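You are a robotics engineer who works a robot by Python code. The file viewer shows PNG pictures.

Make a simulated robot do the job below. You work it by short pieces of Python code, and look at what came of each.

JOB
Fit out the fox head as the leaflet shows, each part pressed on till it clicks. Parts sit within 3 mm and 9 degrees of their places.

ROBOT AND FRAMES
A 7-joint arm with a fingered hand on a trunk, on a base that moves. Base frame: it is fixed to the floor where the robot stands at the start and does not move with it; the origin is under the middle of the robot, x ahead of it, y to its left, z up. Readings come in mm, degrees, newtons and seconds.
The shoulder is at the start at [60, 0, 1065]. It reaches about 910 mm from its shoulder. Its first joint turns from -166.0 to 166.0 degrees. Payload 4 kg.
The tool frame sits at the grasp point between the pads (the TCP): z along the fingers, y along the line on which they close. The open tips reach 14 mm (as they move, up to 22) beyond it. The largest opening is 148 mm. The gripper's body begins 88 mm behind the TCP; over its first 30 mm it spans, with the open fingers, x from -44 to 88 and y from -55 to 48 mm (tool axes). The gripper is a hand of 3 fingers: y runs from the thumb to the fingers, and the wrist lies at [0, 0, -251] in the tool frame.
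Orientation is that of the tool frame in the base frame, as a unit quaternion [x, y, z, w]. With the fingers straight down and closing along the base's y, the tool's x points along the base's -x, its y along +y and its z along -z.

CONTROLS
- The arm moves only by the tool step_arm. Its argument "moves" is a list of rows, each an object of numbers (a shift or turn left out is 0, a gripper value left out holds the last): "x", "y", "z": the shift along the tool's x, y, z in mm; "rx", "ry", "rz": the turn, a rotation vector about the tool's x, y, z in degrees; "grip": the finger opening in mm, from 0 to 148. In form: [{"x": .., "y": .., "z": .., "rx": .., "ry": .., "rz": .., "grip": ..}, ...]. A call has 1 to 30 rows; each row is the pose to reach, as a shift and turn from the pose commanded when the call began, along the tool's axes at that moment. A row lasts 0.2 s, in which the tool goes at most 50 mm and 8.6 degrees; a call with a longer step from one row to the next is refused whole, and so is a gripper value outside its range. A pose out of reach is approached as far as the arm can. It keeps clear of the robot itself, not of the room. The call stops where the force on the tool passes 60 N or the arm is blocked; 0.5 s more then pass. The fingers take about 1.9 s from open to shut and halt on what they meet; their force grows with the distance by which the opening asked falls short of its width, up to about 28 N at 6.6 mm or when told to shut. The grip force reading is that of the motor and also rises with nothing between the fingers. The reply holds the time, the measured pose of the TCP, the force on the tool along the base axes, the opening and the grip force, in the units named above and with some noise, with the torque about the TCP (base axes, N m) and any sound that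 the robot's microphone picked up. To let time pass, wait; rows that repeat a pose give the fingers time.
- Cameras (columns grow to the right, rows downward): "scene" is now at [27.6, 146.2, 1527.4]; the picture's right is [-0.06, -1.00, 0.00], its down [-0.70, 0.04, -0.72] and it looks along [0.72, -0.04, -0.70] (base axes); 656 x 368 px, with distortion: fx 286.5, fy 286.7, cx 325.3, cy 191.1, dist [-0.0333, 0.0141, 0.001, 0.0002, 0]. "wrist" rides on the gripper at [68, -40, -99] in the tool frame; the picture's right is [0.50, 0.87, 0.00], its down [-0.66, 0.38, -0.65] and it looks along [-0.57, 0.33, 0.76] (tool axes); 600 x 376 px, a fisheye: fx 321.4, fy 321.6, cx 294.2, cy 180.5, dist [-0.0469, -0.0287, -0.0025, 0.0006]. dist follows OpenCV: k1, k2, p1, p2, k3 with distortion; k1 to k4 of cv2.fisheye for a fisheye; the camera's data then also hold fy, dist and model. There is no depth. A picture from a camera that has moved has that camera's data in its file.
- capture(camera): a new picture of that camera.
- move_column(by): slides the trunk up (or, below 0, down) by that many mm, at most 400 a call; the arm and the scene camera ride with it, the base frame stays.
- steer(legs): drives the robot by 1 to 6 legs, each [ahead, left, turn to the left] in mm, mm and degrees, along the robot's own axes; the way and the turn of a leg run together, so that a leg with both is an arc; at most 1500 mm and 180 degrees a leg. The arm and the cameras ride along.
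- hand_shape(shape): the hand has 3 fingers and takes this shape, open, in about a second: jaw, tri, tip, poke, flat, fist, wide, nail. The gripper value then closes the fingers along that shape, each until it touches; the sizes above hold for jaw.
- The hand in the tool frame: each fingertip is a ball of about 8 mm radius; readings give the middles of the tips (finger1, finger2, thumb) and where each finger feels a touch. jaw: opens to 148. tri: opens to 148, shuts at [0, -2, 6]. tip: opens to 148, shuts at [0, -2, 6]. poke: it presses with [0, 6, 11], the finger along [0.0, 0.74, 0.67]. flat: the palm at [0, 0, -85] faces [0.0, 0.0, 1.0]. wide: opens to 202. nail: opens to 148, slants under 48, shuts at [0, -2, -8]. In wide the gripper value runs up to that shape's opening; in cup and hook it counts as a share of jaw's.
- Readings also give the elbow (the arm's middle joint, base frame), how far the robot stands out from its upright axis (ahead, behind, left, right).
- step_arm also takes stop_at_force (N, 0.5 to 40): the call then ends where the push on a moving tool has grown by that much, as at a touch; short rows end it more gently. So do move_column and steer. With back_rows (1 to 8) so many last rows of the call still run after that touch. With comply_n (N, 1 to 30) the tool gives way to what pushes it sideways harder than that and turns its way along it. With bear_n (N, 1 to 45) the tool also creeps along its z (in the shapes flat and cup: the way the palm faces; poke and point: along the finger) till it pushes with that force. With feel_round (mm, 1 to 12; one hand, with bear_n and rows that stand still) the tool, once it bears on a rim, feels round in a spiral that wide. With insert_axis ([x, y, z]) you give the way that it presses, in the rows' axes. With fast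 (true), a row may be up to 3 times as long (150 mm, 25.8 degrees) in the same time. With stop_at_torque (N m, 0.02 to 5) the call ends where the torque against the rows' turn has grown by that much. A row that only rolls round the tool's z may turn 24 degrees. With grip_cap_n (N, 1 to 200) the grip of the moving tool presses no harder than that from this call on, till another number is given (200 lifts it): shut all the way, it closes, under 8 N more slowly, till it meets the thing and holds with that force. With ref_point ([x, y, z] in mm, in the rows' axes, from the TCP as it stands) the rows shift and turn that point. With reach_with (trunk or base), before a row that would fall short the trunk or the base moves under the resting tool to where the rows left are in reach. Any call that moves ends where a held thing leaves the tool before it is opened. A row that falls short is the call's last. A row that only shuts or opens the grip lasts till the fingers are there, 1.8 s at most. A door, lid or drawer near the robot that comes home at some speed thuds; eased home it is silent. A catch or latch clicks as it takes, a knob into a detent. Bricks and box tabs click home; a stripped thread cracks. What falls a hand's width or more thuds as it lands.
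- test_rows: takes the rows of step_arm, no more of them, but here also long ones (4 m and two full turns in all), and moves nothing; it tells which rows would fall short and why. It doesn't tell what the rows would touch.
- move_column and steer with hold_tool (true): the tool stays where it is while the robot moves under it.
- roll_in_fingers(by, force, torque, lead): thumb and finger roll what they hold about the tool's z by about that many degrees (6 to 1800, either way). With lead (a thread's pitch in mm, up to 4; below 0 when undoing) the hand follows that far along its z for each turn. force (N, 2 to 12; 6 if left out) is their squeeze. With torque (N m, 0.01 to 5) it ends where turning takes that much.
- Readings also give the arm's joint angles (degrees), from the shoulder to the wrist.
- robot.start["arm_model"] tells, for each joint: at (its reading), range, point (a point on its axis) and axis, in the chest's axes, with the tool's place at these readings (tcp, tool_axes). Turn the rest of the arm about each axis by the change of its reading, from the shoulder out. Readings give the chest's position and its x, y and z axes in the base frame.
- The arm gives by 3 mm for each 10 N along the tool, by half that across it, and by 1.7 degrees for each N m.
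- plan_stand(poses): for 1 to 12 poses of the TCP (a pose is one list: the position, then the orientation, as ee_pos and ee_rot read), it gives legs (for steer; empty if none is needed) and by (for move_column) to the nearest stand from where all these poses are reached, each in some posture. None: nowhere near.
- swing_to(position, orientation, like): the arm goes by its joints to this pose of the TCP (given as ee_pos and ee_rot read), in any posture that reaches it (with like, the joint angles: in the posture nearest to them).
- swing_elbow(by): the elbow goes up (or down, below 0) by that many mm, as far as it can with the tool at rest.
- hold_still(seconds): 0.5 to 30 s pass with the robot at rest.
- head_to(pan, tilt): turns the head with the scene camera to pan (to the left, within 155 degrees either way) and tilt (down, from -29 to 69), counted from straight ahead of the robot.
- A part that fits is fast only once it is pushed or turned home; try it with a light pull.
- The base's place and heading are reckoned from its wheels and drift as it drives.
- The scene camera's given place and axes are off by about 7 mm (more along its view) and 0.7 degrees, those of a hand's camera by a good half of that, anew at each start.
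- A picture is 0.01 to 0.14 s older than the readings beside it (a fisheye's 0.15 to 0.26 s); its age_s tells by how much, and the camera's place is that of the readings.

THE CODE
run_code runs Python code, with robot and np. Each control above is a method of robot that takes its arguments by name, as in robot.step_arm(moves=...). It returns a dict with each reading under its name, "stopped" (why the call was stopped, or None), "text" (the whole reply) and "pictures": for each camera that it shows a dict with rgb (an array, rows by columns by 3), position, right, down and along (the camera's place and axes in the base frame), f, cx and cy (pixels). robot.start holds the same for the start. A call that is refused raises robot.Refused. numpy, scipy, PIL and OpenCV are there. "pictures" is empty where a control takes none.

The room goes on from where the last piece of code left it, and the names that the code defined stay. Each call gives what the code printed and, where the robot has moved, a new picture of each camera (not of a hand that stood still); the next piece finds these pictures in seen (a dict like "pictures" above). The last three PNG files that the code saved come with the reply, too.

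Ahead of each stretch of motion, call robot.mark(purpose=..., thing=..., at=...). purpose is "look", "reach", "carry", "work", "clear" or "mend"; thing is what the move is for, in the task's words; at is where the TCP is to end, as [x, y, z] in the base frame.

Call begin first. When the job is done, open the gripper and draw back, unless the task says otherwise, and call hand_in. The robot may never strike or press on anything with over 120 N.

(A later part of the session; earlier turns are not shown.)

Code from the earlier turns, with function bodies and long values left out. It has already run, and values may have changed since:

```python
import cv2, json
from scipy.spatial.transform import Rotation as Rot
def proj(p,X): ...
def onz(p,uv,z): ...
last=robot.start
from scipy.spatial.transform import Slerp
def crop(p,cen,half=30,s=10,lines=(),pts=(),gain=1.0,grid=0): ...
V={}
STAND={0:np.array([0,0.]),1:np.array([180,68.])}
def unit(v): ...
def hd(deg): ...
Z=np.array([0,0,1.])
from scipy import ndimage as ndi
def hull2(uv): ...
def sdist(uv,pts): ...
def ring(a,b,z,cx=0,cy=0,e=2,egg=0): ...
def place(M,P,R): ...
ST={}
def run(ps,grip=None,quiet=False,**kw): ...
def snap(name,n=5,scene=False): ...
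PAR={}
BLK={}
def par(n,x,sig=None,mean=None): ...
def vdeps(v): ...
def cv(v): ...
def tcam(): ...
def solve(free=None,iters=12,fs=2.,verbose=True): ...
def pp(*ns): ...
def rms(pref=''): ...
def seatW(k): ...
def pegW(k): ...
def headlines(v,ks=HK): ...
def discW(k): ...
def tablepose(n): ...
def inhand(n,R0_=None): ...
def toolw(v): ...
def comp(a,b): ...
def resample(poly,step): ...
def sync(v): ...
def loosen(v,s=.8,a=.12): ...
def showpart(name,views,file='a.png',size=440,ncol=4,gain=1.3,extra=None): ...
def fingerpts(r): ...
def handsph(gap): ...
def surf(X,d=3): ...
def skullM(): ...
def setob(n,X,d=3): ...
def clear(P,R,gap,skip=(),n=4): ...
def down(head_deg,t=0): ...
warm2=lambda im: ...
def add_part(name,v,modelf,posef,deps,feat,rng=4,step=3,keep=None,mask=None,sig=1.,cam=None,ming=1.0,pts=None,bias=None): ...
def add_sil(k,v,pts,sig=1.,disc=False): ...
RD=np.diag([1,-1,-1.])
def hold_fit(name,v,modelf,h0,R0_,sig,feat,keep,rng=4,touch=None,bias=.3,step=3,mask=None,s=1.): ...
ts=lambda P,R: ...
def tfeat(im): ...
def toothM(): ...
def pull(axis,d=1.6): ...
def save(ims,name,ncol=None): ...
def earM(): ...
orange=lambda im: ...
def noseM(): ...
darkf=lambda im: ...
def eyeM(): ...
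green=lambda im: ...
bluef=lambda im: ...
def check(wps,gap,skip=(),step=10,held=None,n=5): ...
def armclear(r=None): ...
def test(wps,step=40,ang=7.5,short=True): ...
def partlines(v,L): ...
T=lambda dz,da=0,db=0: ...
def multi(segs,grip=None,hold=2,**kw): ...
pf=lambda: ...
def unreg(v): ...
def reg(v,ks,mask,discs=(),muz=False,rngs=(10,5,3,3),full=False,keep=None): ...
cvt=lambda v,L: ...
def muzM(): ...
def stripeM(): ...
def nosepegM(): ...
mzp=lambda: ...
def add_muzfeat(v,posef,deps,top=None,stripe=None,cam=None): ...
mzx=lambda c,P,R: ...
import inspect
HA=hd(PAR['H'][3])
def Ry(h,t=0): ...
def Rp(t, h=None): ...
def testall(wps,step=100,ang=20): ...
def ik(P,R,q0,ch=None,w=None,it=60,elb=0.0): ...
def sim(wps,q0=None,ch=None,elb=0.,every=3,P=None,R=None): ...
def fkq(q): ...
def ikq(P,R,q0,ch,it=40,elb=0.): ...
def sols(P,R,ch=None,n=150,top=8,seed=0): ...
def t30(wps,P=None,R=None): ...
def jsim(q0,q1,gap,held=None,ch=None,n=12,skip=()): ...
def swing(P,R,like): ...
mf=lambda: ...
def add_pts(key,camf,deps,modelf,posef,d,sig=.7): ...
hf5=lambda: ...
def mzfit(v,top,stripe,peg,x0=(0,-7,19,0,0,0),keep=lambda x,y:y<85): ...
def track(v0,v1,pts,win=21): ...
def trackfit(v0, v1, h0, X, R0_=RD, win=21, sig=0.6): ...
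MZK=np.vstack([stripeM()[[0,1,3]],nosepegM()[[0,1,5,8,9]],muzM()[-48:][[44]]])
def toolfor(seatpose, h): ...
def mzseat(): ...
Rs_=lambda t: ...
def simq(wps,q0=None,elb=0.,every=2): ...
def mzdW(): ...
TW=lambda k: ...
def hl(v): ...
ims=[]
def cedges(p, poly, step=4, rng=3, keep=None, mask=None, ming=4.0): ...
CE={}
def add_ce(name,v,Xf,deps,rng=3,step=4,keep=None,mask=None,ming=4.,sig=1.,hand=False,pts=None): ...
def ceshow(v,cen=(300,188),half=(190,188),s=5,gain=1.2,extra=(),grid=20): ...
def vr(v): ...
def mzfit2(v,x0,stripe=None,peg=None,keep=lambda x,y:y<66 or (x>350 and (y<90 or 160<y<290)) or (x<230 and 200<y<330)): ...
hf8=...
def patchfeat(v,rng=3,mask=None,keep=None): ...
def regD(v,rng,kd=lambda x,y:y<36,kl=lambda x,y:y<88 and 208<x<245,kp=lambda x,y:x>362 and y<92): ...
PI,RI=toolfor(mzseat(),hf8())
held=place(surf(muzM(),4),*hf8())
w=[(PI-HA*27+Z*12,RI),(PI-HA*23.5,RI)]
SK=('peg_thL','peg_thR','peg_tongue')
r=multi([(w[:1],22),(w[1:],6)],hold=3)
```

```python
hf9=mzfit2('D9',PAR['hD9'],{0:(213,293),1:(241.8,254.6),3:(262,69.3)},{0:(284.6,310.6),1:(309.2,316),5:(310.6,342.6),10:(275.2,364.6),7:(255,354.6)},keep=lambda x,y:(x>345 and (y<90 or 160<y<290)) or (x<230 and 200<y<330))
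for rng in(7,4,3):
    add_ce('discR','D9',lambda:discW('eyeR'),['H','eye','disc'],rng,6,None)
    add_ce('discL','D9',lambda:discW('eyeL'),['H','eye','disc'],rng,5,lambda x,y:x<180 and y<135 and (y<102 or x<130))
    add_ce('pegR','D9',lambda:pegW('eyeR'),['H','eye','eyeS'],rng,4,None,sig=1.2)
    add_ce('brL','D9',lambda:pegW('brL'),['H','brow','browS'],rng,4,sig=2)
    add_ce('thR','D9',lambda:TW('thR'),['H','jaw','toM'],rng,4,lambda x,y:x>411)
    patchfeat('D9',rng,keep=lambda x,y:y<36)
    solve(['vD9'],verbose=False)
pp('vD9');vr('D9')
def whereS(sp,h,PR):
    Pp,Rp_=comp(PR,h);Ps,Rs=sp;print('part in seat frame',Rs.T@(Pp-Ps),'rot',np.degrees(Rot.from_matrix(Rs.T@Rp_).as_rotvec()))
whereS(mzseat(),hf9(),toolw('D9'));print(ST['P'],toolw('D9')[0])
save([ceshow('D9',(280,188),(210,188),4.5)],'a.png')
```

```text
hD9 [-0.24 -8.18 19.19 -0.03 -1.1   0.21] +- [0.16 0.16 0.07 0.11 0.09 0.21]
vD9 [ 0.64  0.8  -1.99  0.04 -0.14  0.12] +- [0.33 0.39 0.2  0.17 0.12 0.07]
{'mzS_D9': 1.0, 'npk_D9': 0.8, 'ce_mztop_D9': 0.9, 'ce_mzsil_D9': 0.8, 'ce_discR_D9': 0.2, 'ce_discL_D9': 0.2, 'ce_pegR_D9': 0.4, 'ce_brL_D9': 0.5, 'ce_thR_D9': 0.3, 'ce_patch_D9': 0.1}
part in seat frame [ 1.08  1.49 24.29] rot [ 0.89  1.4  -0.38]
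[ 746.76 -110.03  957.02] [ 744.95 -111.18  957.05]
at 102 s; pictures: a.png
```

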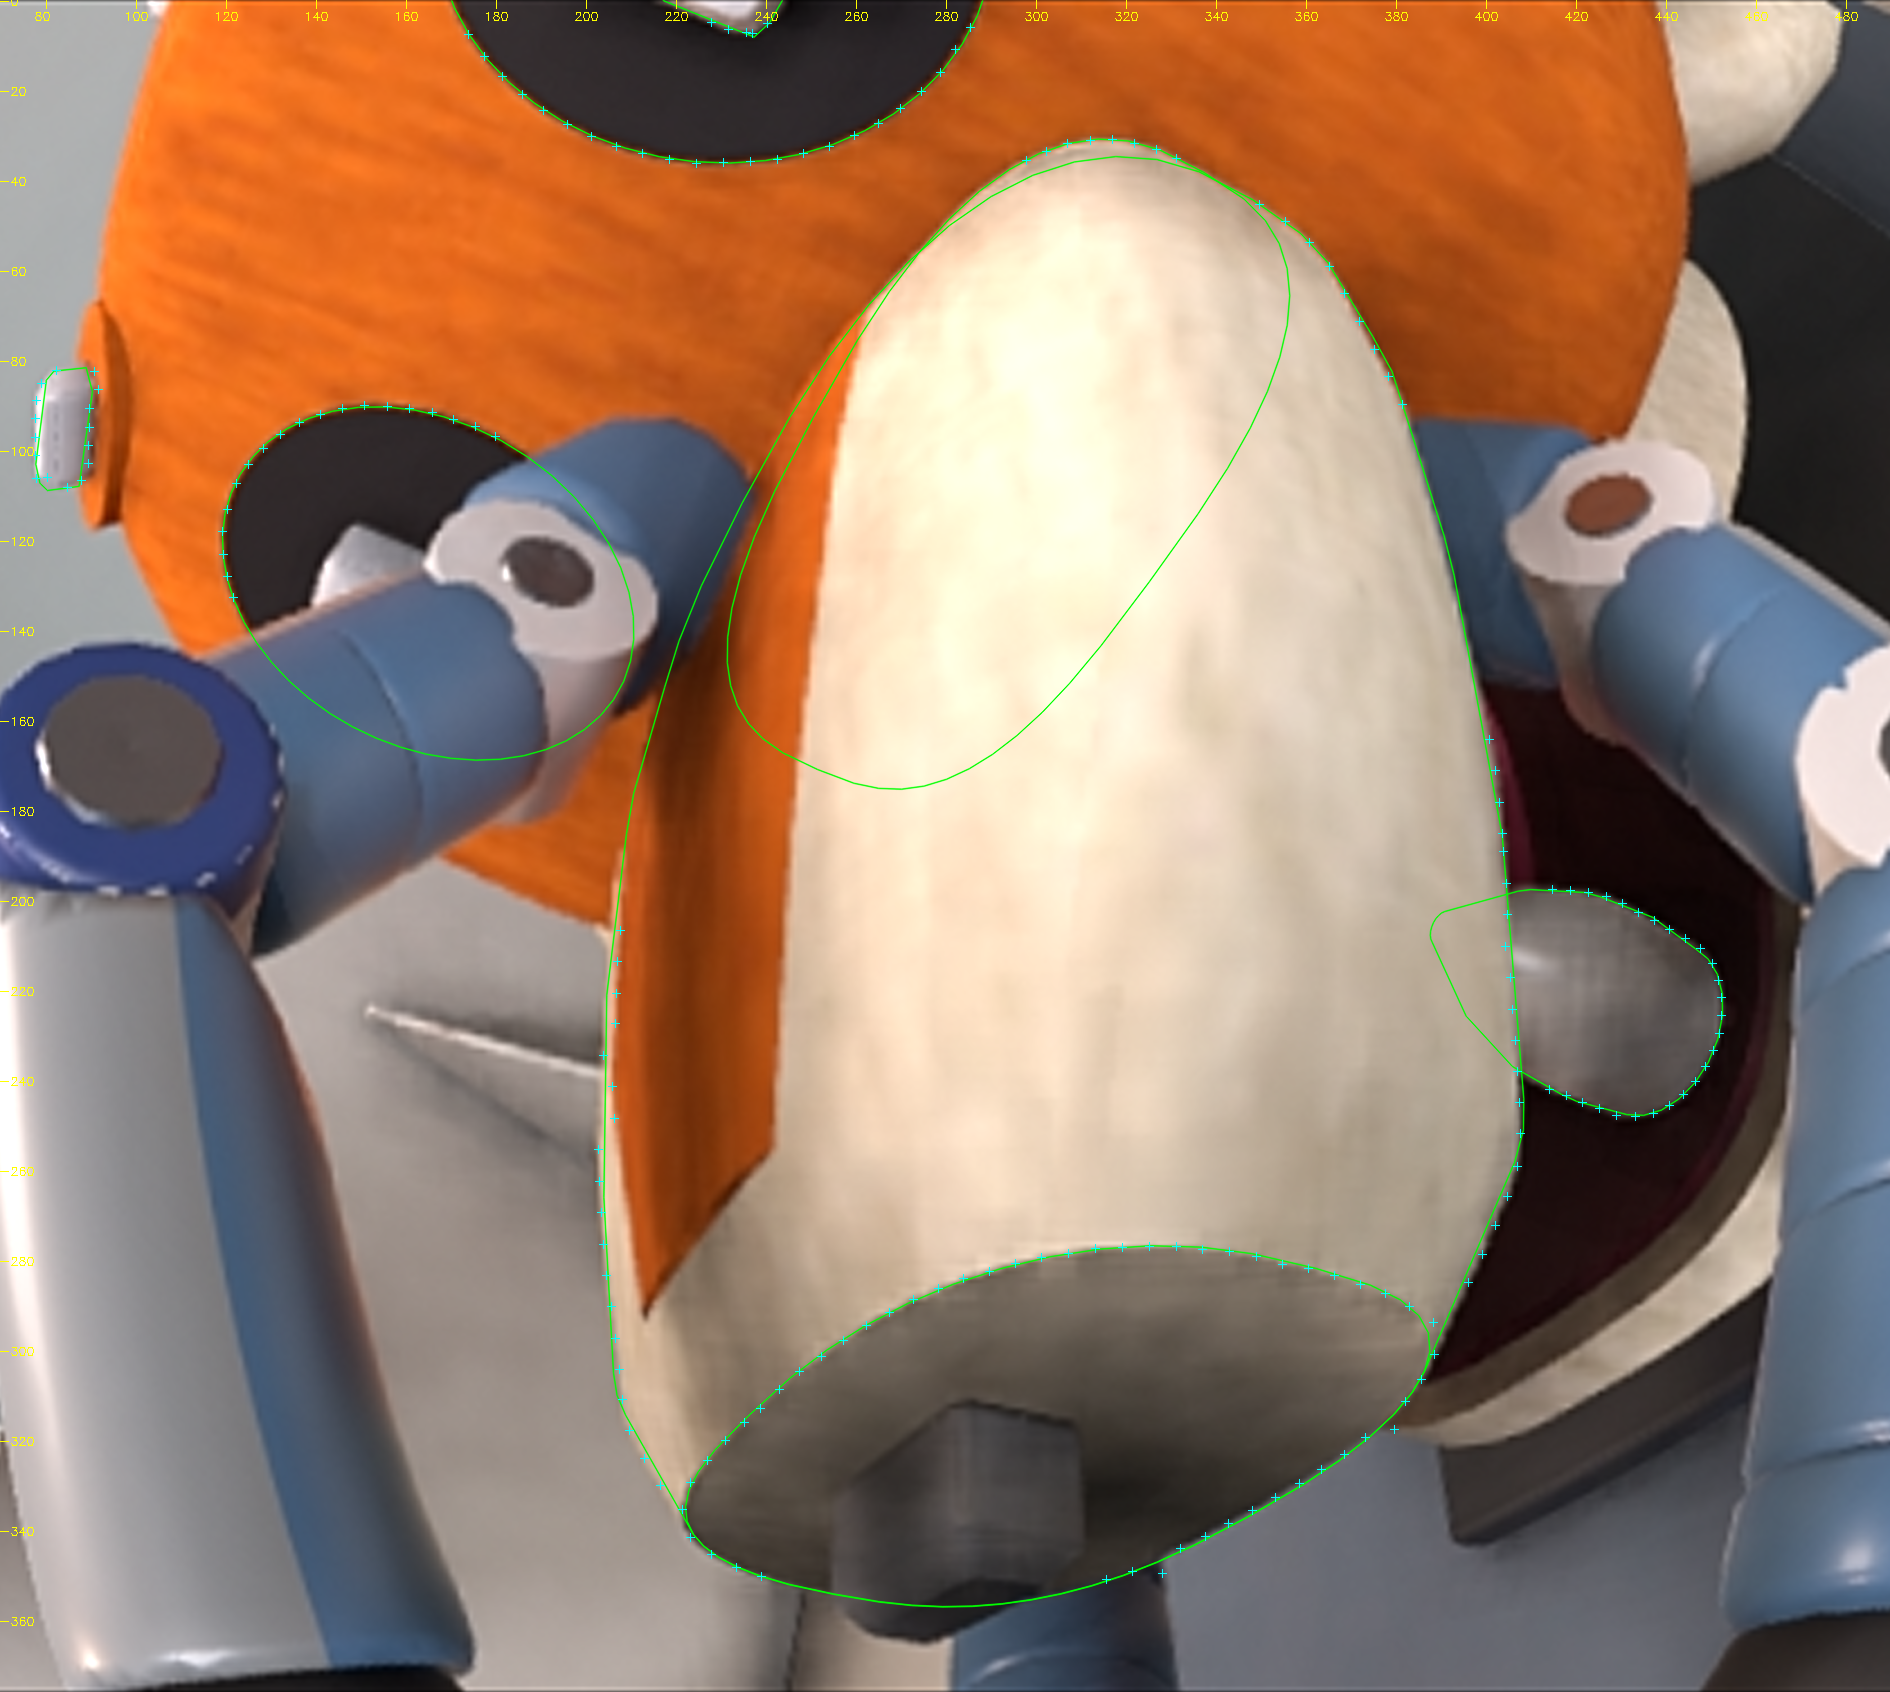

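```python
sync('D9')
h=hf9();hm=(h[0],Slerp([0,1],Rot.from_matrix([hf8()[1],h[1]]))(.7).as_matrix())
PI,RI=toolfor(mzseat(),hm)
robot.mark(purpose='work',thing='muzzle',at=PI.tolist())
ps=[(PI-HA*d,RI) for d in(22.8,21.8,20,17,13,9,6,3,1,-.5)]
r=run(ps,stop_at_force=4);print(r['touch'],r['ft_force'])
whereS(mzseat(),h,ST['act'])
snap('D10',6)
```

```text
{'stopped': "stopped in row 10: the force on the tool changed by as much as was asked; the commanded pose now lies on the row's line, as far along as the tool got", 'ee_pos': [769.1, -106.0, 957.2], 'ee_rot': [0.536, -0.458, 0.466, -0.535], 'ft_force': [0.0, -0.9, -0.2], 'ft_torque': [-0.02, 0.04, -0.03], 'finger_gap': 53.1, 'gripper_force': 5.8, 'joint angles': [12.9, 56.4, -38.1, 124.4, -30.6, -102.9, -151.4], 'elbow': [534.9, 32.2, 1227.0]}
['touch: [[26.8, 10.6, 5.7], [-27.0, 9.3, 5.3], [0.3, -31.3, 6.1]]', "joints allow a turn about the tool's z of: [360.0, -90.0]", 'heard: snap', "stopped in row 10: the force on the tool changed by as much as was asked; the commanded pose now lies on the row's line, as far along as the tool got"]
err [-0.59  0.08  1.67] [-0.24 -0.2  -0.14] tips [[29.3, 15.7, 6.2], [-27.7, 15.8, 5.3], [0.0, -35.8, 6.4]]
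[[26.8, 10.6, 5.7], [-27.0, 9.3, 5.3], [0.3, -31.3, 6.1]] [0.0, -0.9, -0.2]
part in seat frame [-0.17  1.72  0.1 ] rot [0.4  0.31 0.21]
at 105 s; pictures: scene, wrist
```

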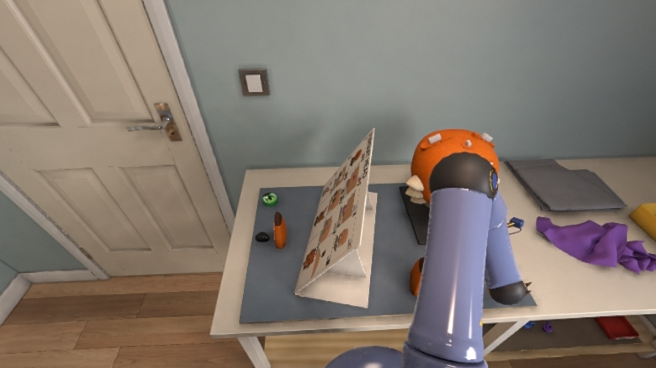

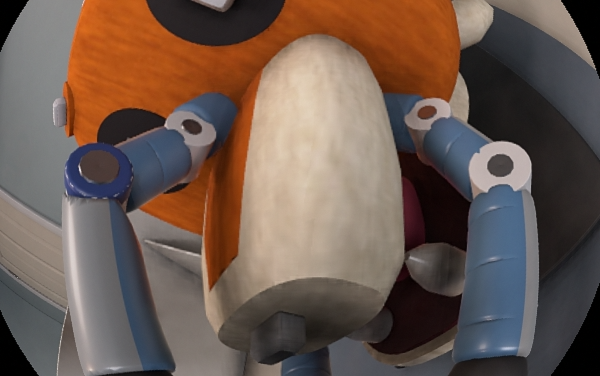

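```python
robot.mark(purpose='work',thing='muzzle',at=(ST['P']-HA*2).tolist())
r=pull(-HA,2.2)
hf10=mzfit2('D10',PAR['hD9'],keep=lambda x,y:y<66 or (x>345 and (y<90 or 160<y<290)) or (x<230 and 200<y<330))
loosen('D10',1.5,.2)
for rng in(8,4,3):
    add_ce('discR','D10',lambda:discW('eyeR'),['H','eye','disc'],rng,6,None)
    add_ce('discL','D10',lambda:discW('eyeL'),['H','eye','disc'],rng,5,lambda x,y:x<163 and y<136 and (y<118 or x<110))
    add_ce('pegR','D10',lambda:pegW('eyeR'),['H','eye','eyeS'],rng,4,None,sig=1.2)
    add_ce('brL','D10',lambda:pegW('brL'),['H','brow','browS'],rng,4,sig=2)
    add_ce('thR','D10',lambda:TW('thR'),['H','jaw','toM'],rng,4,lambda x,y:408<x<460)
    solve(['vD10'],verbose=False)
pp('vD10');vr('D10');whereS(mzseat(),hf10(),toolw('D10'))
save([ceshow('D10',(270,188),(220,188),4.2)],'a.png')
```

```text
pull force along the axis -3.5 F [ 3.54  0.03 -0.6 ] stopped None ['touch: [[26.4, 10.7, 5.6], [-27.5, 9.6, 4.8], [-0.1, -30.6, 6.3]]']
hD10 [-0.11 -8.33 19.12 -0.59 -0.76  0.46] +- [0.12 0.13 0.08 0.1  0.08 0.22]
vD10 [ 2.2   2.29 -1.08  0.01 -0.13  0.01] +- [0.25 0.33 0.18 0.17 0.12 0.06]
{'ce_mztop_D10': 0.5, 'ce_mzsil_D10': 0.6, 'ce_discR_D10': 0.2, 'ce_discL_D10': 0.3, 'ce_pegR_D10': 0.9, 'ce_brL_D10': 0.8, 'ce_thR_D10': 0.5}
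part in seat frame [ 0.05 -0.31  2.46] rot [-0.08  0.01 -0.14]
at 106 s; pictures: scene, wrist, a.png
```

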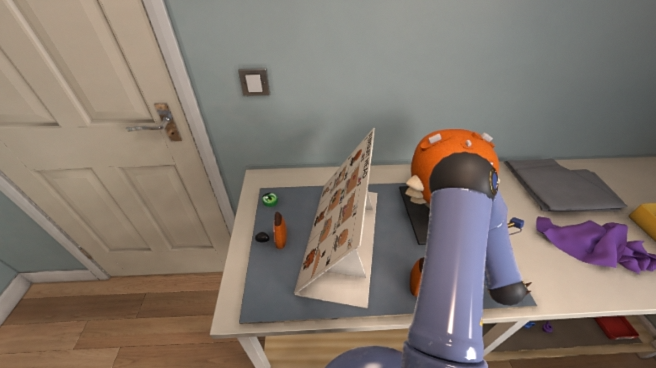

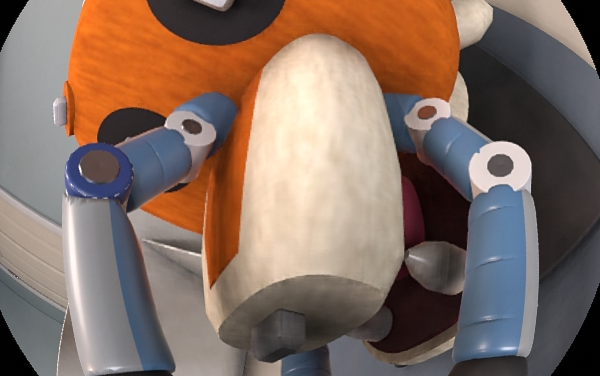

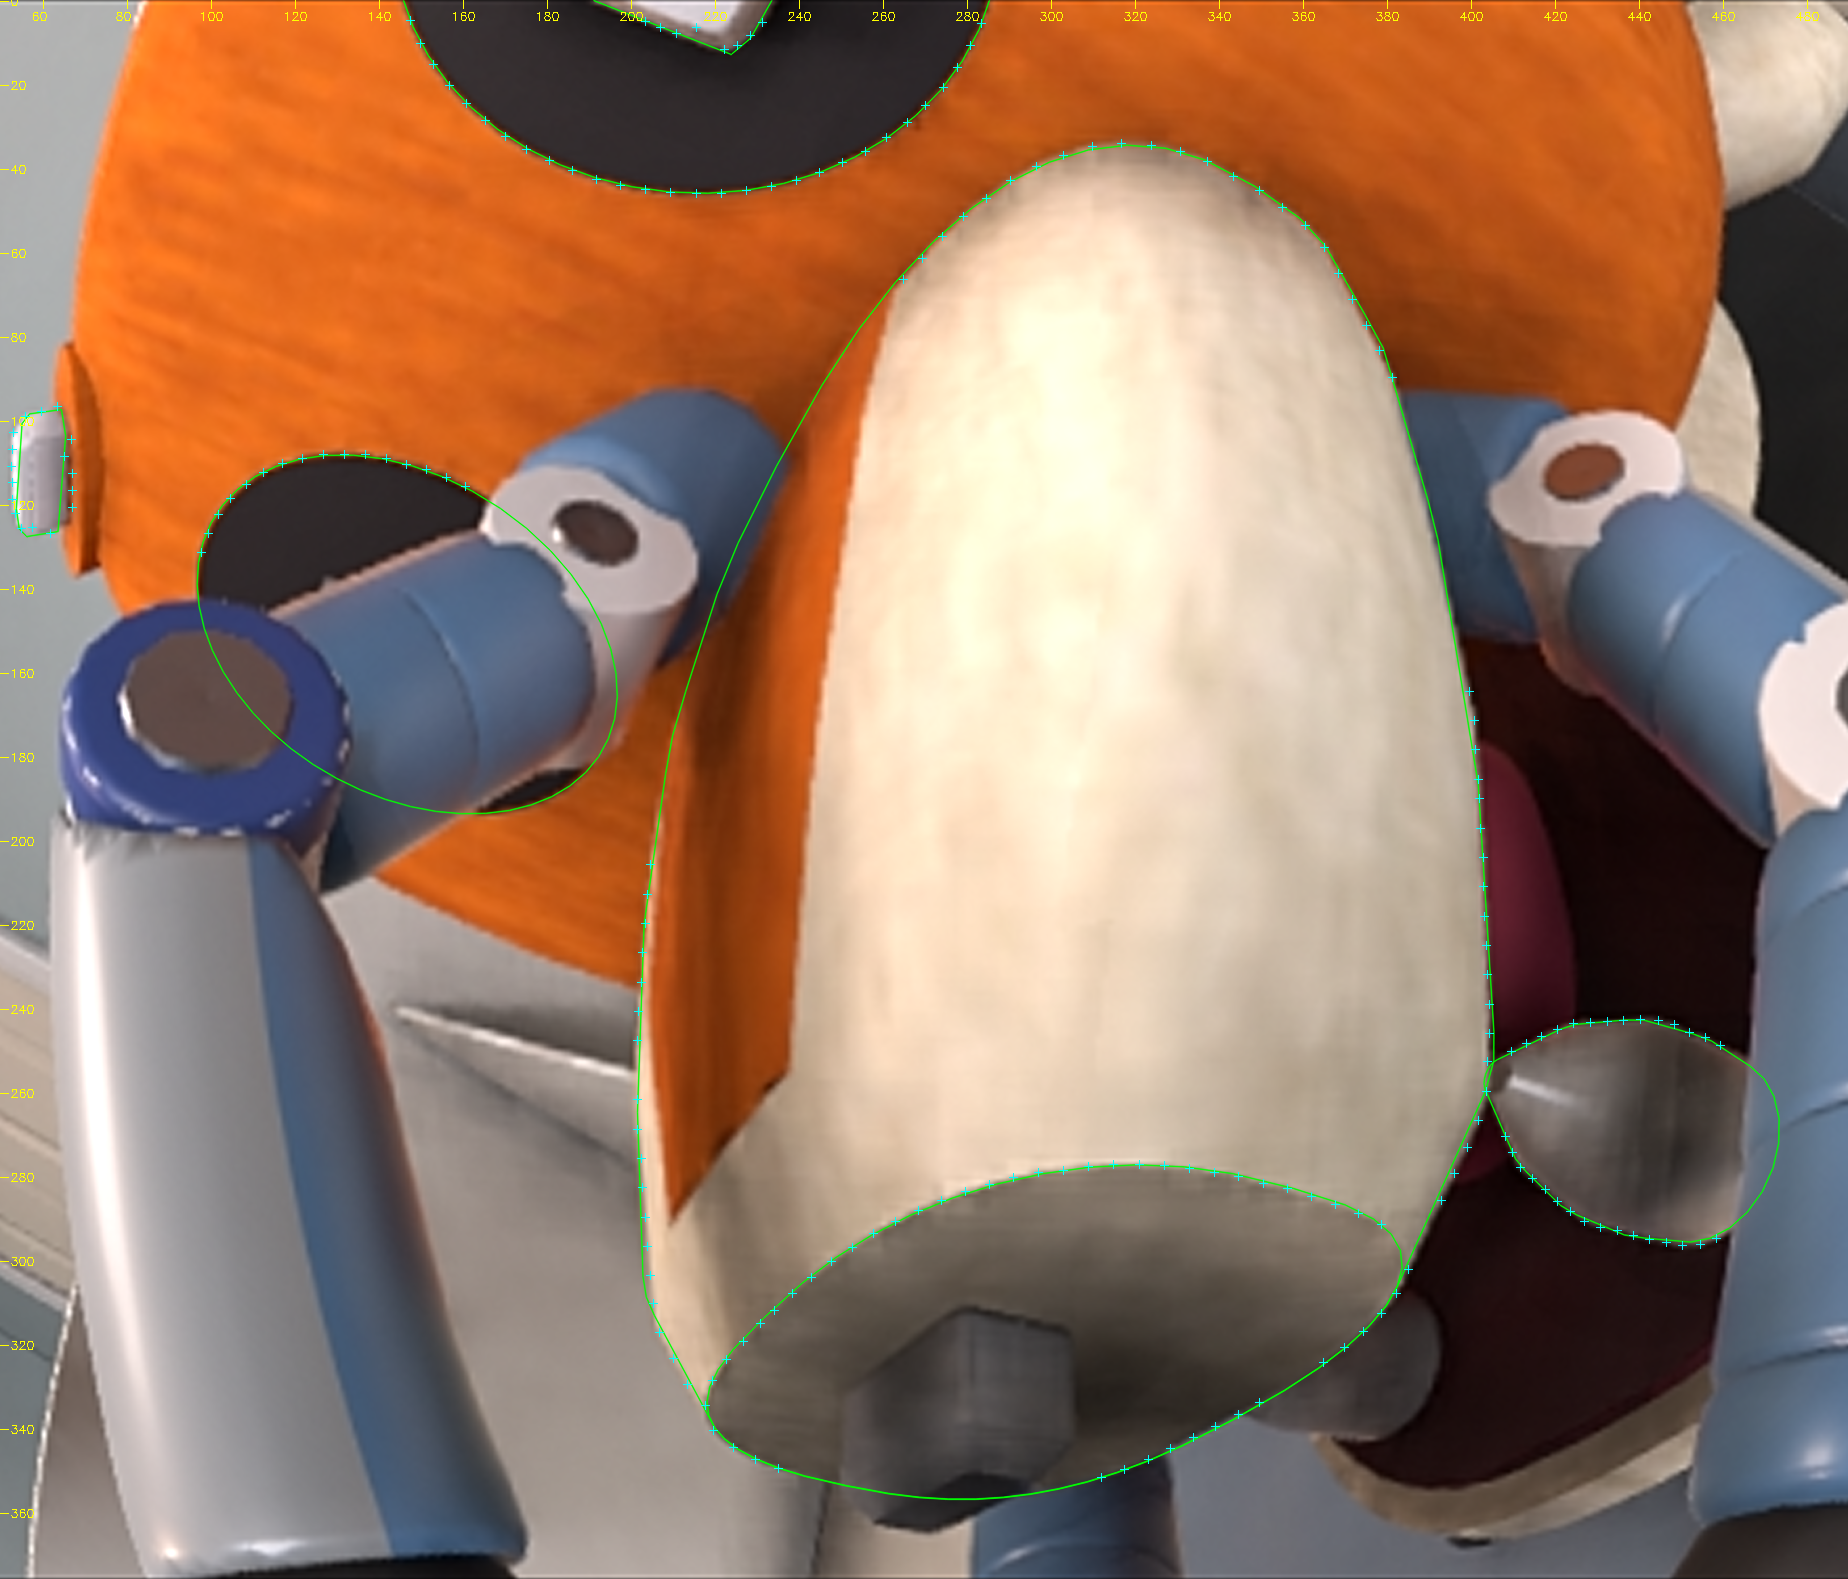

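```python
print([k for k in V if k.startswith('S')],STAND)
print(robot.start['text'][:1500])
save([crop(V[v]['p'],(328,184),(328,184),1.45,grid=50,gain=1.3) for v in('S0','S1','S2','S3','SD0','SD8')],'a.png',2)
```

```text
['S1', 'S2', 'S3', 'SA1', 'SA2', 'SA3', 'SB1', 'SC1', 'S0', 'SD0', 'SD1', 'SD8'] {0: array([0., 0.]), 1: array([180.,  68.])}
time_s: 0.0
ee_pos: [287.5, 272.0, 1252.1]
ee_rot: [0.0, 1.0, -0.001, 0.001]
ft_force: [-0.2, 0.5, -0.5]
ft_torque: [0.01, -0.01, 0.0]
finger_gap: 147.7
gripper_force: 0.1
shape: jaw
fingertips: [[71.4, 41.6, 6.2], [-70.9, 41.3, 5.9], [0.0, -82.1, 6.5]]
joint angles: [-74.0, 1.7, -25.0, 76.6, 0.7, 101.9, -40.8]
elbow: [87.2, 35.7, 1399.5]
trunk travel left (down, up): [-500.0, 90.0]
robot x, y, heading: [-0.8, 2.4, -0.1]
stands out: [371.0, 285.0, 328.0, 261.0]
chest position: [0.2, 0.5, 1064.9]
chest axes: [[1.0, 0.0, 0.0], [0.0, 1.0, -0.0001], [0.0, 0.0001, 1.0]]
head pan, tilt: [-3.2, 44.2]
at 106 s; pictures: a.png
```

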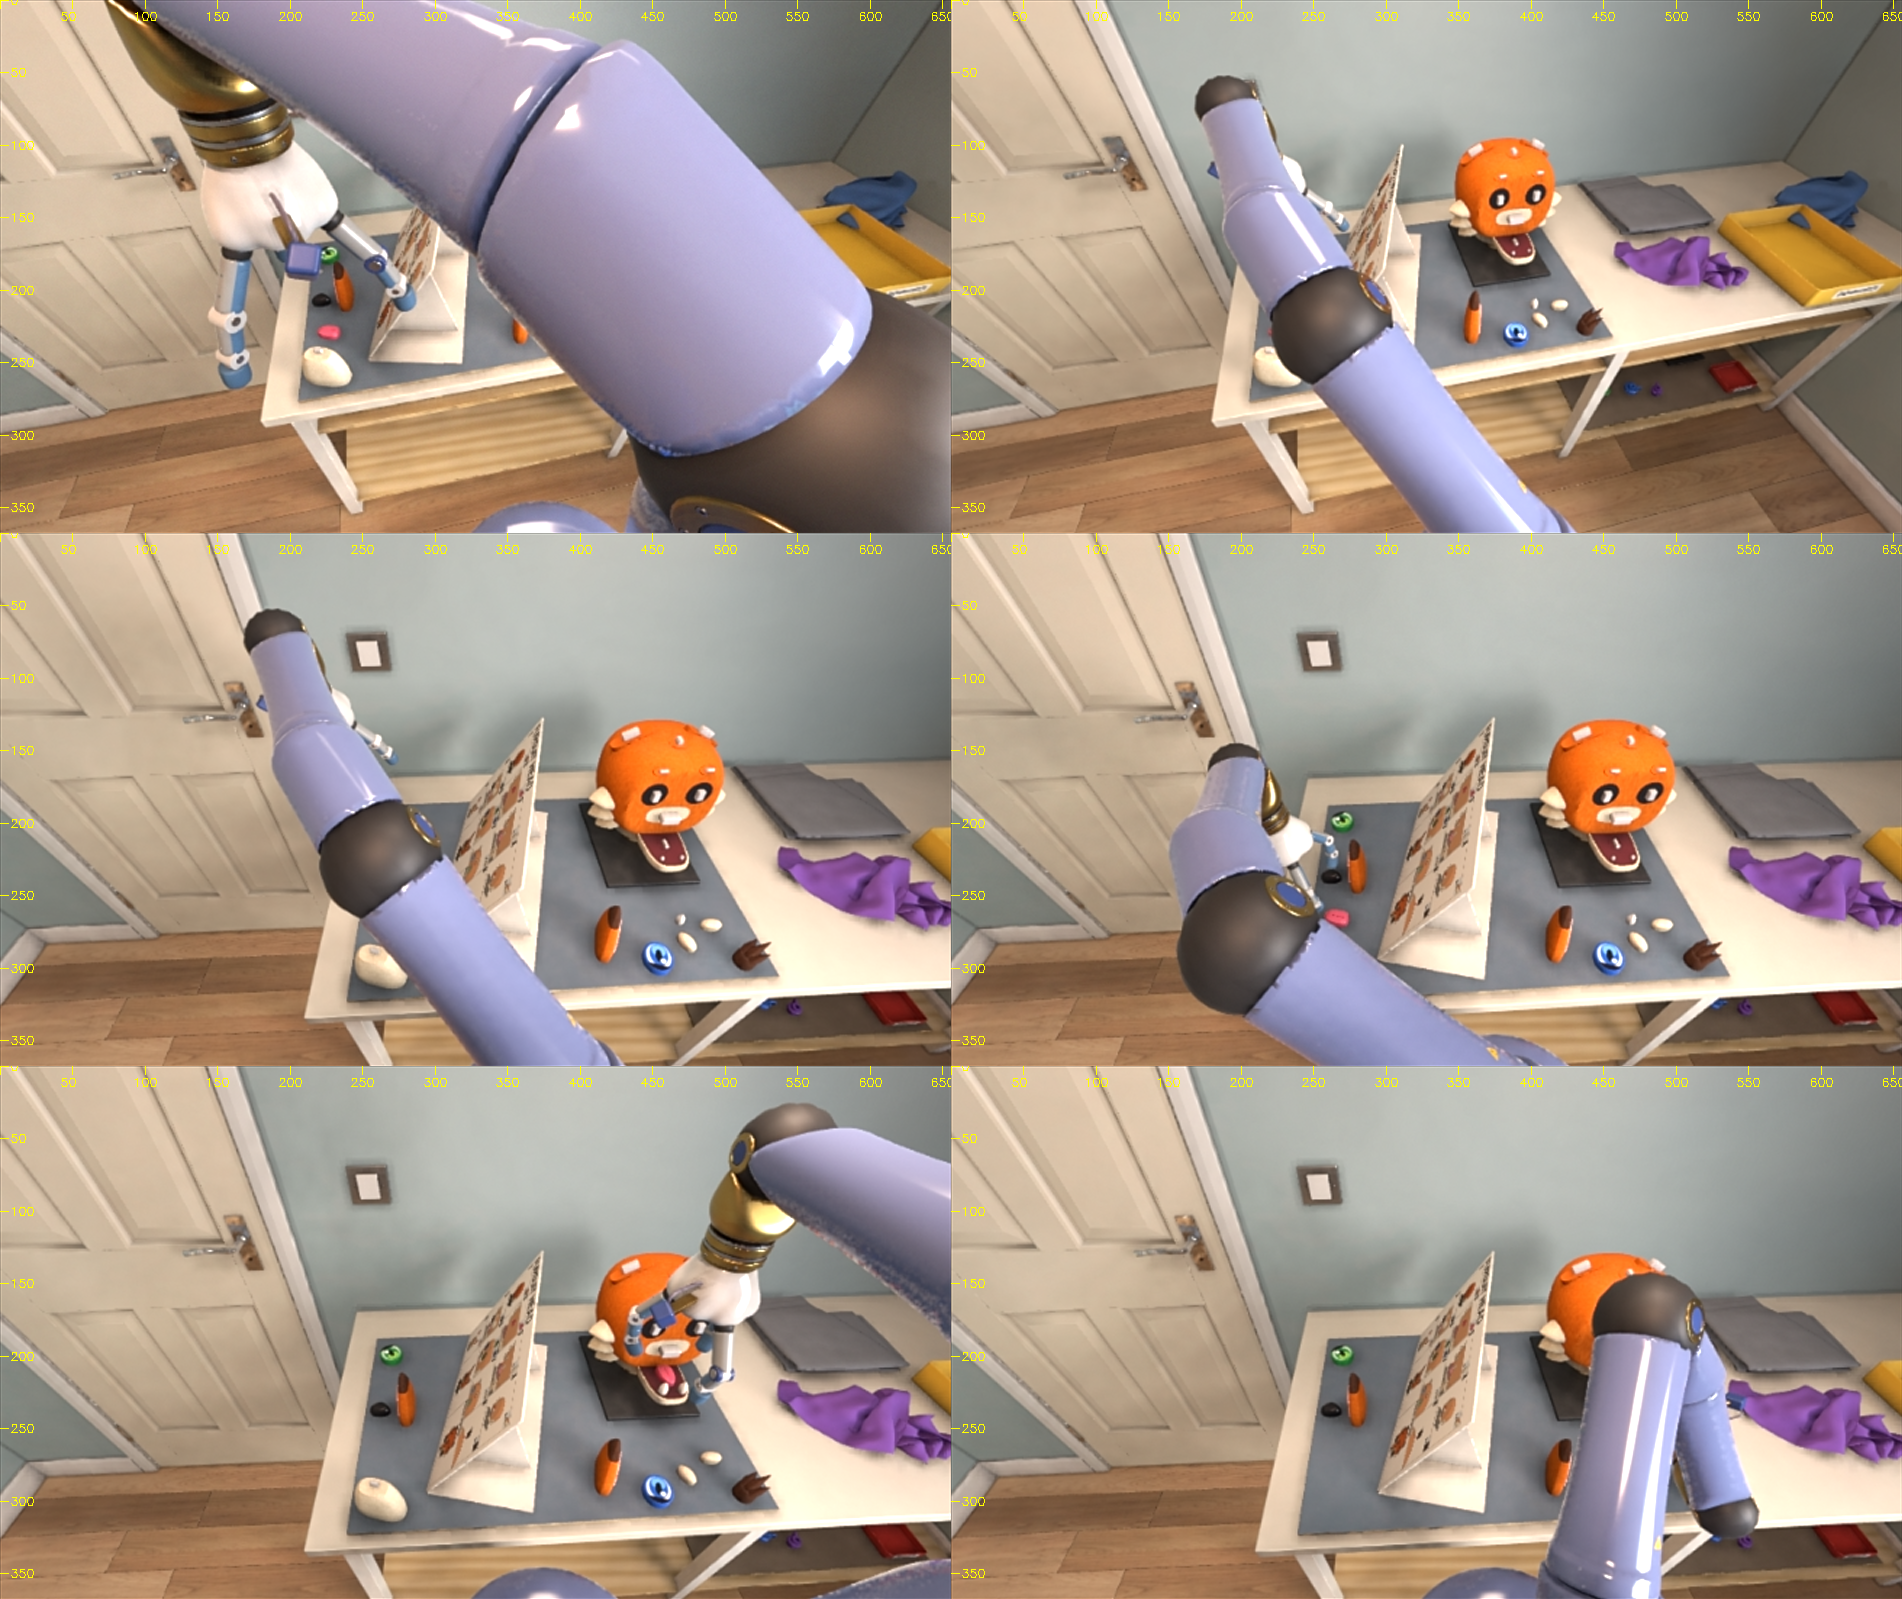

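```python
A9=hd(9.3);B9=hd(99.3)
for v,uv,z in(('S0',(243,353),0),('S0',(250,353),0),('S1',(244,354),0),('S1',(420,315),0),('S1',(426,315),0),('S1',(181,289),805),('SD0',(211,333),805),('SD0',(520,313),805)):
    X=onz(cv(v),uv,z);print(v,np.round(X),'a',round(X@A9),'b',round(X@B9))
print('robot a,b',np.r_[STAND[1],0]@A9,np.r_[STAND[1],0]@B9)
def vis(X,views=None):
    o=[]
    for v in (views or V):
        c=cv(v);uv=proj(c,np.array([X]))[0];d=X-c['position']
        if d@c['along']>0 and 5<uv[0]<V[v]['p']['rgb'].shape[1]-5 and 5<uv[1]<V[v]['p']['rgb'].shape[0]-5: o.append((round(np.linalg.norm(d)),v))
    return sorted(o)
def gallery(Xf,views,file='a.png',size=380,ncol=5,k=.9,gain=1.5,extra=None):
    ims=[]
    for v in views:
        uv=proj(cv(v),Xf());half=int(np.ptp(uv,axis=0).max()*k+3);im=crop(V[v]['p'],(uv.max(0)+uv.min(0))/2,half,size/2/half,[hull2(uv)[0]]+(extra(cv(v)) if extra else []),gain=gain,grid=10)
        im=cv2.resize(im,(size,size));cv2.putText(im,v,(size-60,size-10),0,.6,(255,255,255),1);ims.append(im)
    save(ims,file,ncol)
vn=vis(tablepose('no1')[0]+Z*10);print(vn);vg=vis(tablepose('gr1')[0]+Z*10);print(vg)
gallery(lambda:place(noseM(),*tablepose('no1')),[v for d,v in vn[:15]],'a.png',gain=2)
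gallery(lambda:place(eyeM(),*tablepose('gr1')),[v for d,v in vg[:15]],'b.png')
```

```text
S0 [476. 515.   0.] a 553 b 432
S0 [475. 481.   0.] a 547 b 398
S1 [474. 510.   0.] a 550 b 426
S1 [ 621. -394.    0.] a 549 b -489
S1 [ 619. -426.    0.] a 542 b -521
S1 [405. 508. 805.] a 482 b 435
SD0 [408. 509. 805.] a 485 b 436
SD0 [ 535. -249.  805.] a 488 b -332
robot a,b 188.62308878825388 38.01750091705793
[(136, 'C3'), (136, 'C4'), (162, 'C2'), (260, 'C1'), (292, 'D2'), (379, 'W2'), (441, 'D1'), (688, 'D8'), (742, 'W0'), (899, 'S2'), (899, 'S3'), (899, 'SA1'), (899, 'SA2'), (899, 'SA3'), (899, 'SB1'), (899, 'SC1'), (900, 'SD0'), (900, 'SD1'), (900, 'SD8'), (1019, 'S0'), (1019, 'S1')]
[(124, 'C4'), (125, 'C3'), (155, 'C2'), (398, 'W2'), (527, 'D1'), (697, 'D10'), (709, 'D9'), (733, 'D8'), (855, 'W0'), (999, 'S2'), (999, 'S3'), (999, 'SA1'), (999, 'SA2'), (999, 'SA3'), (999, 'SB1'), (999, 'SC1'), (999, 'SD0'), (999, 'SD1'), (1000, 'SD8'), (1131, 'S1'), (1132, 'S0')]
at 106 s; pictures: a.png, b.png
```

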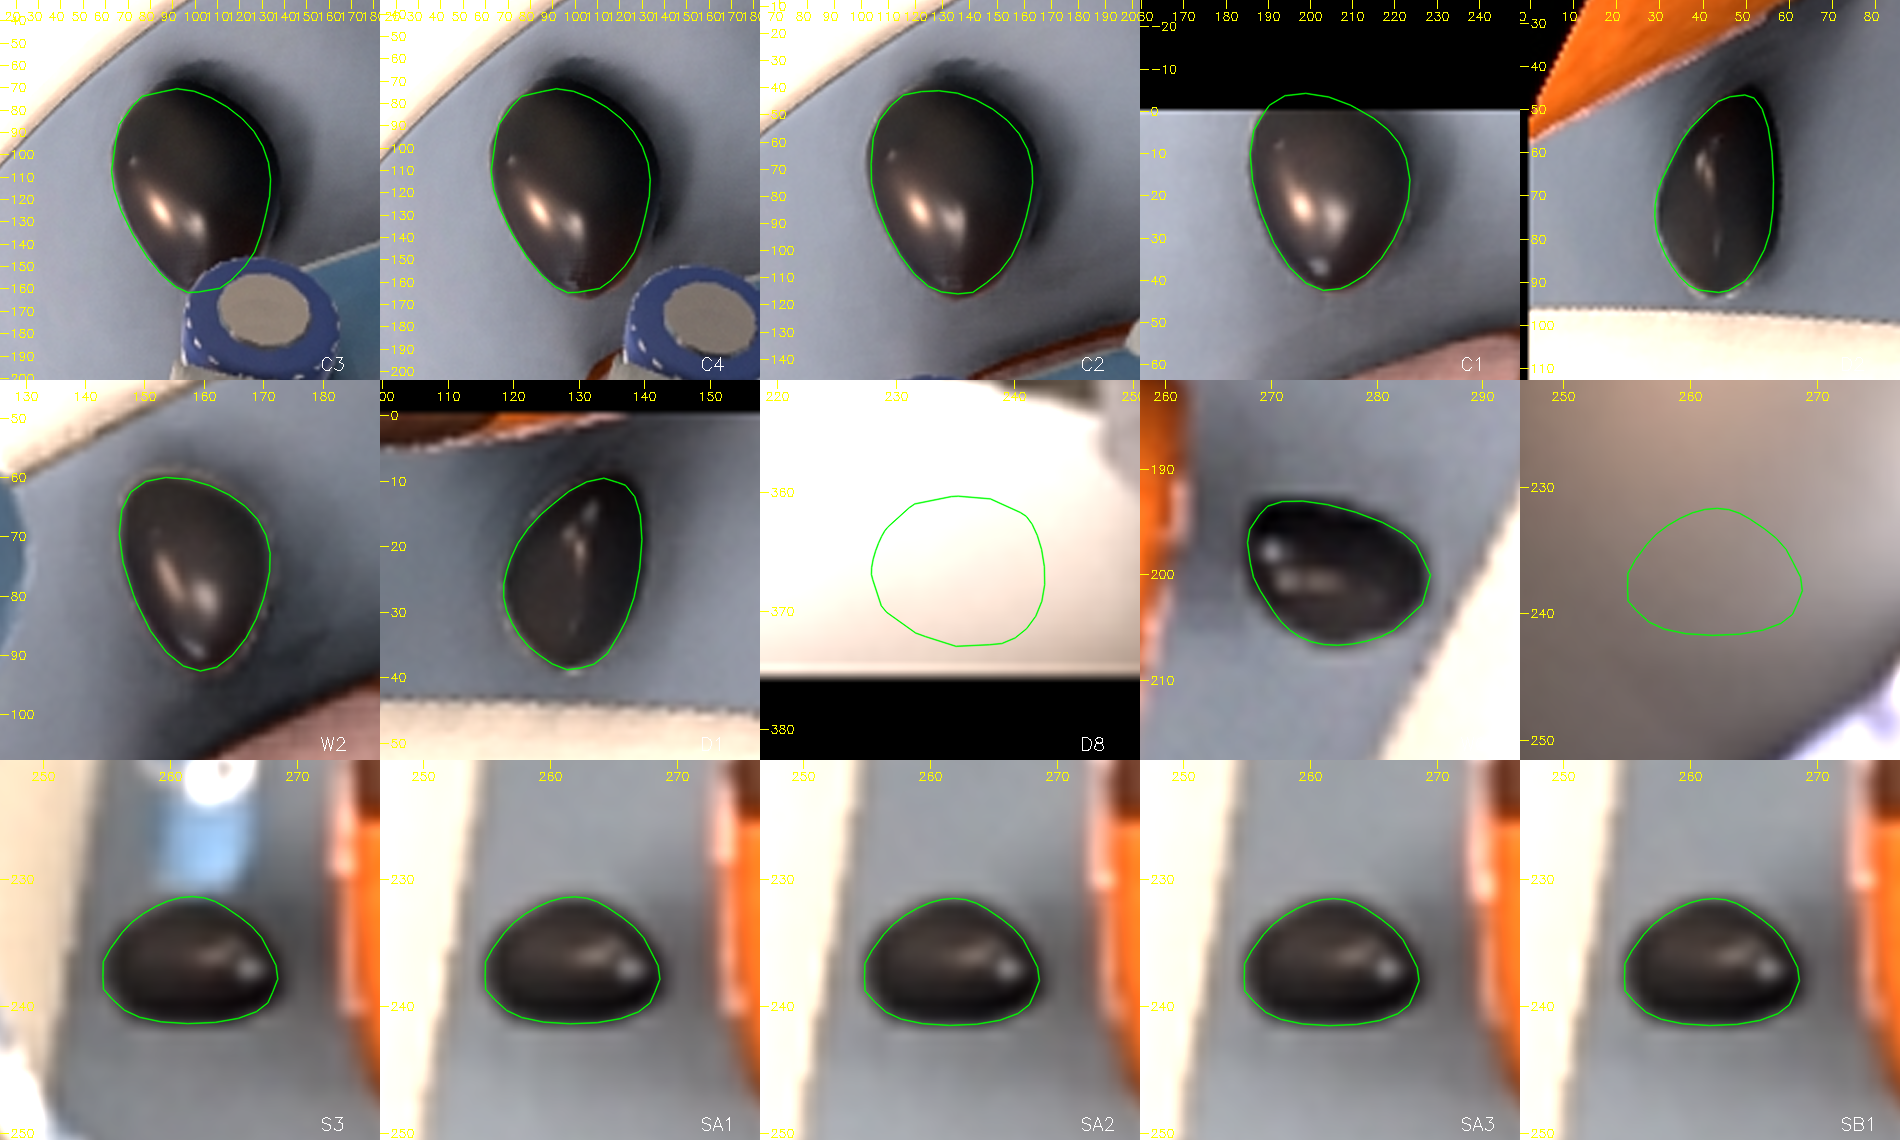

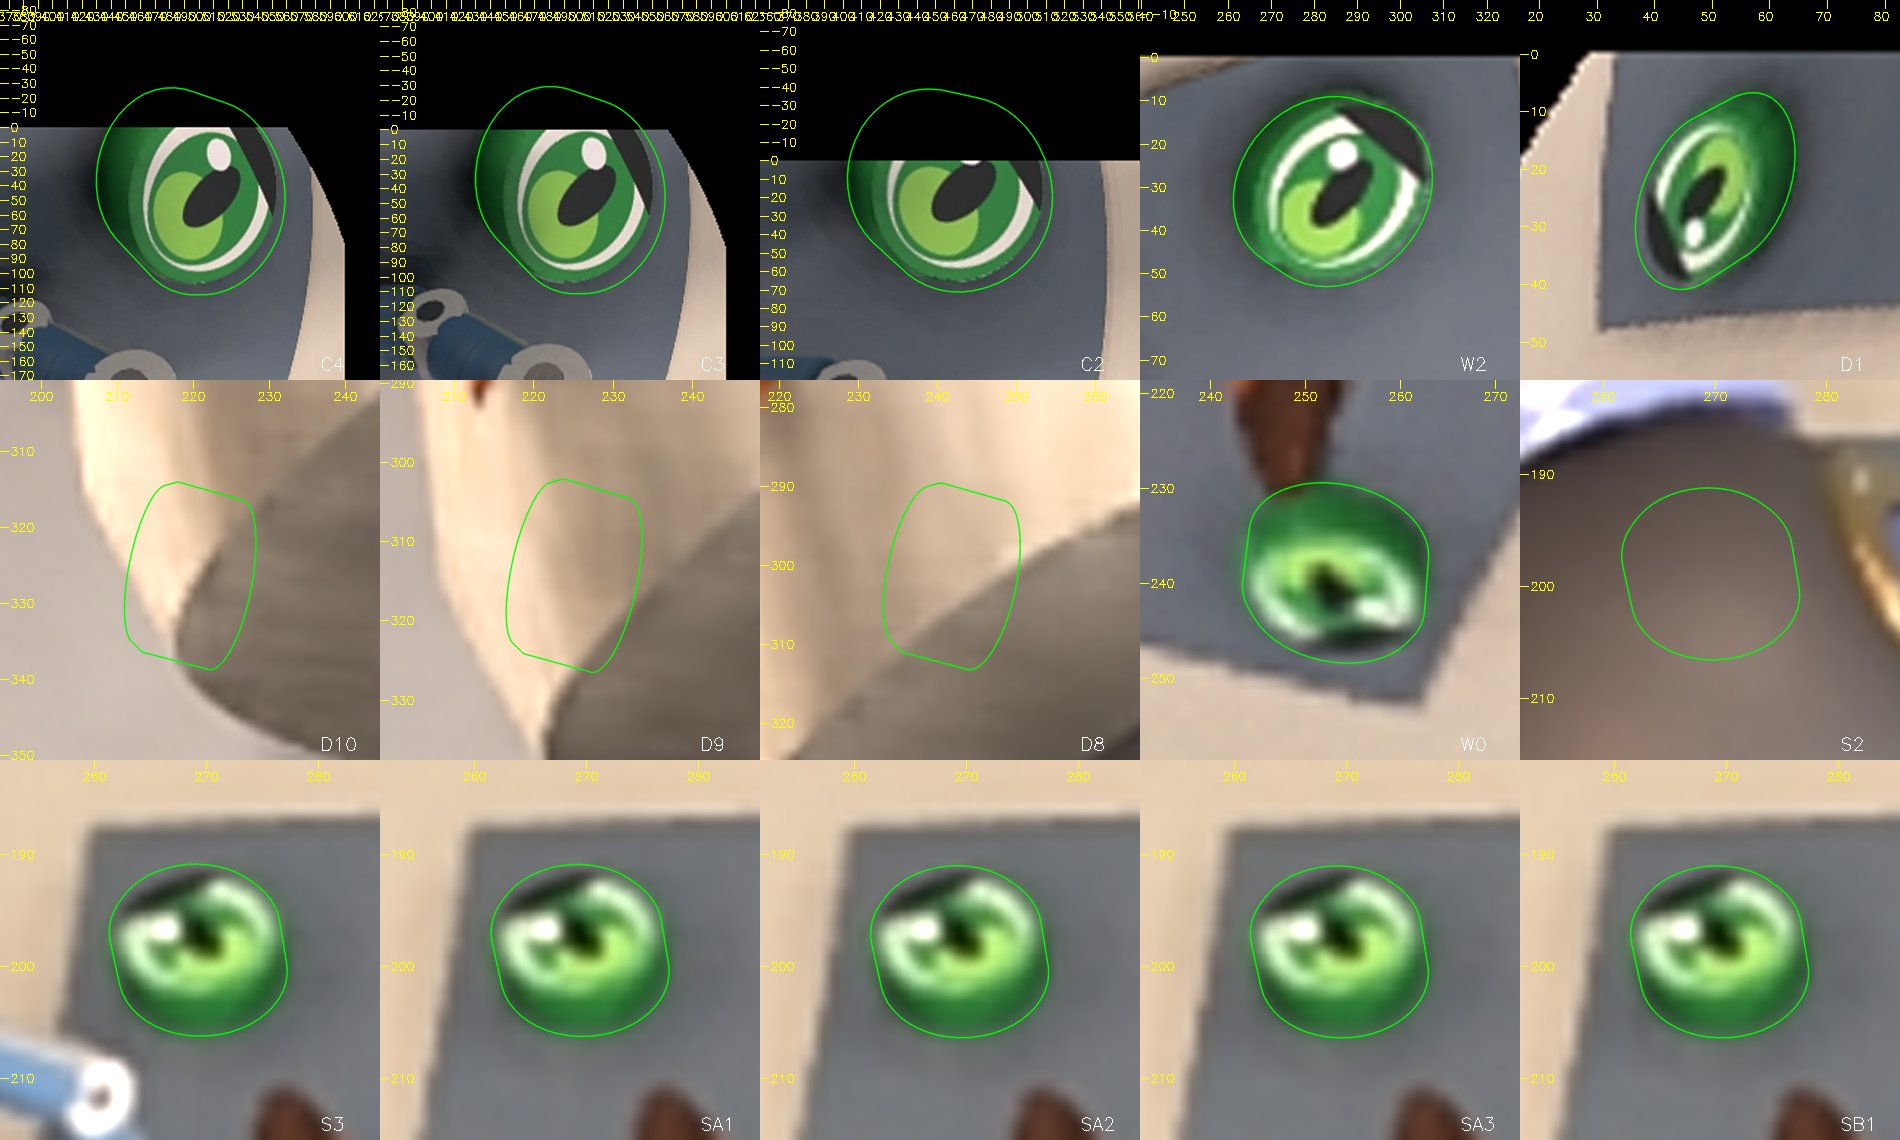

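```python
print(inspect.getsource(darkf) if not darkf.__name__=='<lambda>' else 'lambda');print([k for k in BLK if 'no1' in k or 'nose' in k])
NZ=np.array([0,.12,.28,.45,.62,.77,.89,.97,1.])
par('noS',[20.3,14.5,.3,2.1,23.5,0.],[2,2,.2,.3,3,2.5]);par('noK',[.9,.97,1,.97,.89,.75,.55,.3],[.1]*8)
BLK['noKs']=(['noK'],lambda:np.r_[(PAR['noK'][2]-1)/.005,np.diff(PAR['noK'],3)/.03])
def noseM():
    a,b,e,ex,H,c=PAR['noS'];o=[]
    for k,z in zip(np.r_[PAR['noK'],.03],NZ):
        r=ring(b,a,z*H,0,0,ex,e);r[:,0]=(r[:,0]-c)*k+c;r[:,1]*=k;o.append(r)
    return np.vstack(o)[:,[1,0,2]]
for k in [k for k in BLK if k.startswith('p_no1')]: del BLK[k]
nf=lambda:tablepose('no1');NV=['C3','C2','C1','D2','D1','W2','W0','SD0']
def lg(im): return -40*np.log(im[...,2]+8)
def nofit(rng):
    for v in NV:
        keep=(lambda x,y:y<140 or x<88) if v=='C3' else None
        add_part('no1',v,noseM,nf,['no1','noS','noK'],lg,rng=rng if v[0]=='C' else min(rng,2.5),step=4 if v in('C3','C2') else 2.5,keep=keep,ming=3,bias=-.3)
    solve(['no1','noS','noK']+['v'+v for v in NV if v in('C3','C2')])
nofit(5);nofit(3)
pp('no1','noS','noK');rms('p_no1')
showpart('no1',NV,size=480,gain=2.5)
```

```text
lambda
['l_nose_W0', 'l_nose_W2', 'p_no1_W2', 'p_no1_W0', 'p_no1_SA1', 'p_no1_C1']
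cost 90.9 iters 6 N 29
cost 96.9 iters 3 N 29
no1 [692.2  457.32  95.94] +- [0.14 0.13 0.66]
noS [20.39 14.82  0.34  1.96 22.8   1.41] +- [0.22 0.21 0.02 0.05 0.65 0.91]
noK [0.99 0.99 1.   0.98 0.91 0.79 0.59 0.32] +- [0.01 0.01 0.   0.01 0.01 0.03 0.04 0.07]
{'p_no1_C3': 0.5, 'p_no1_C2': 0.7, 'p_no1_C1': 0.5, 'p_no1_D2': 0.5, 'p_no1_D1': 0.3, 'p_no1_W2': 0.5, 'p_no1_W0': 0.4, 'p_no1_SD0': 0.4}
at 106 s; pictures: a.png
```

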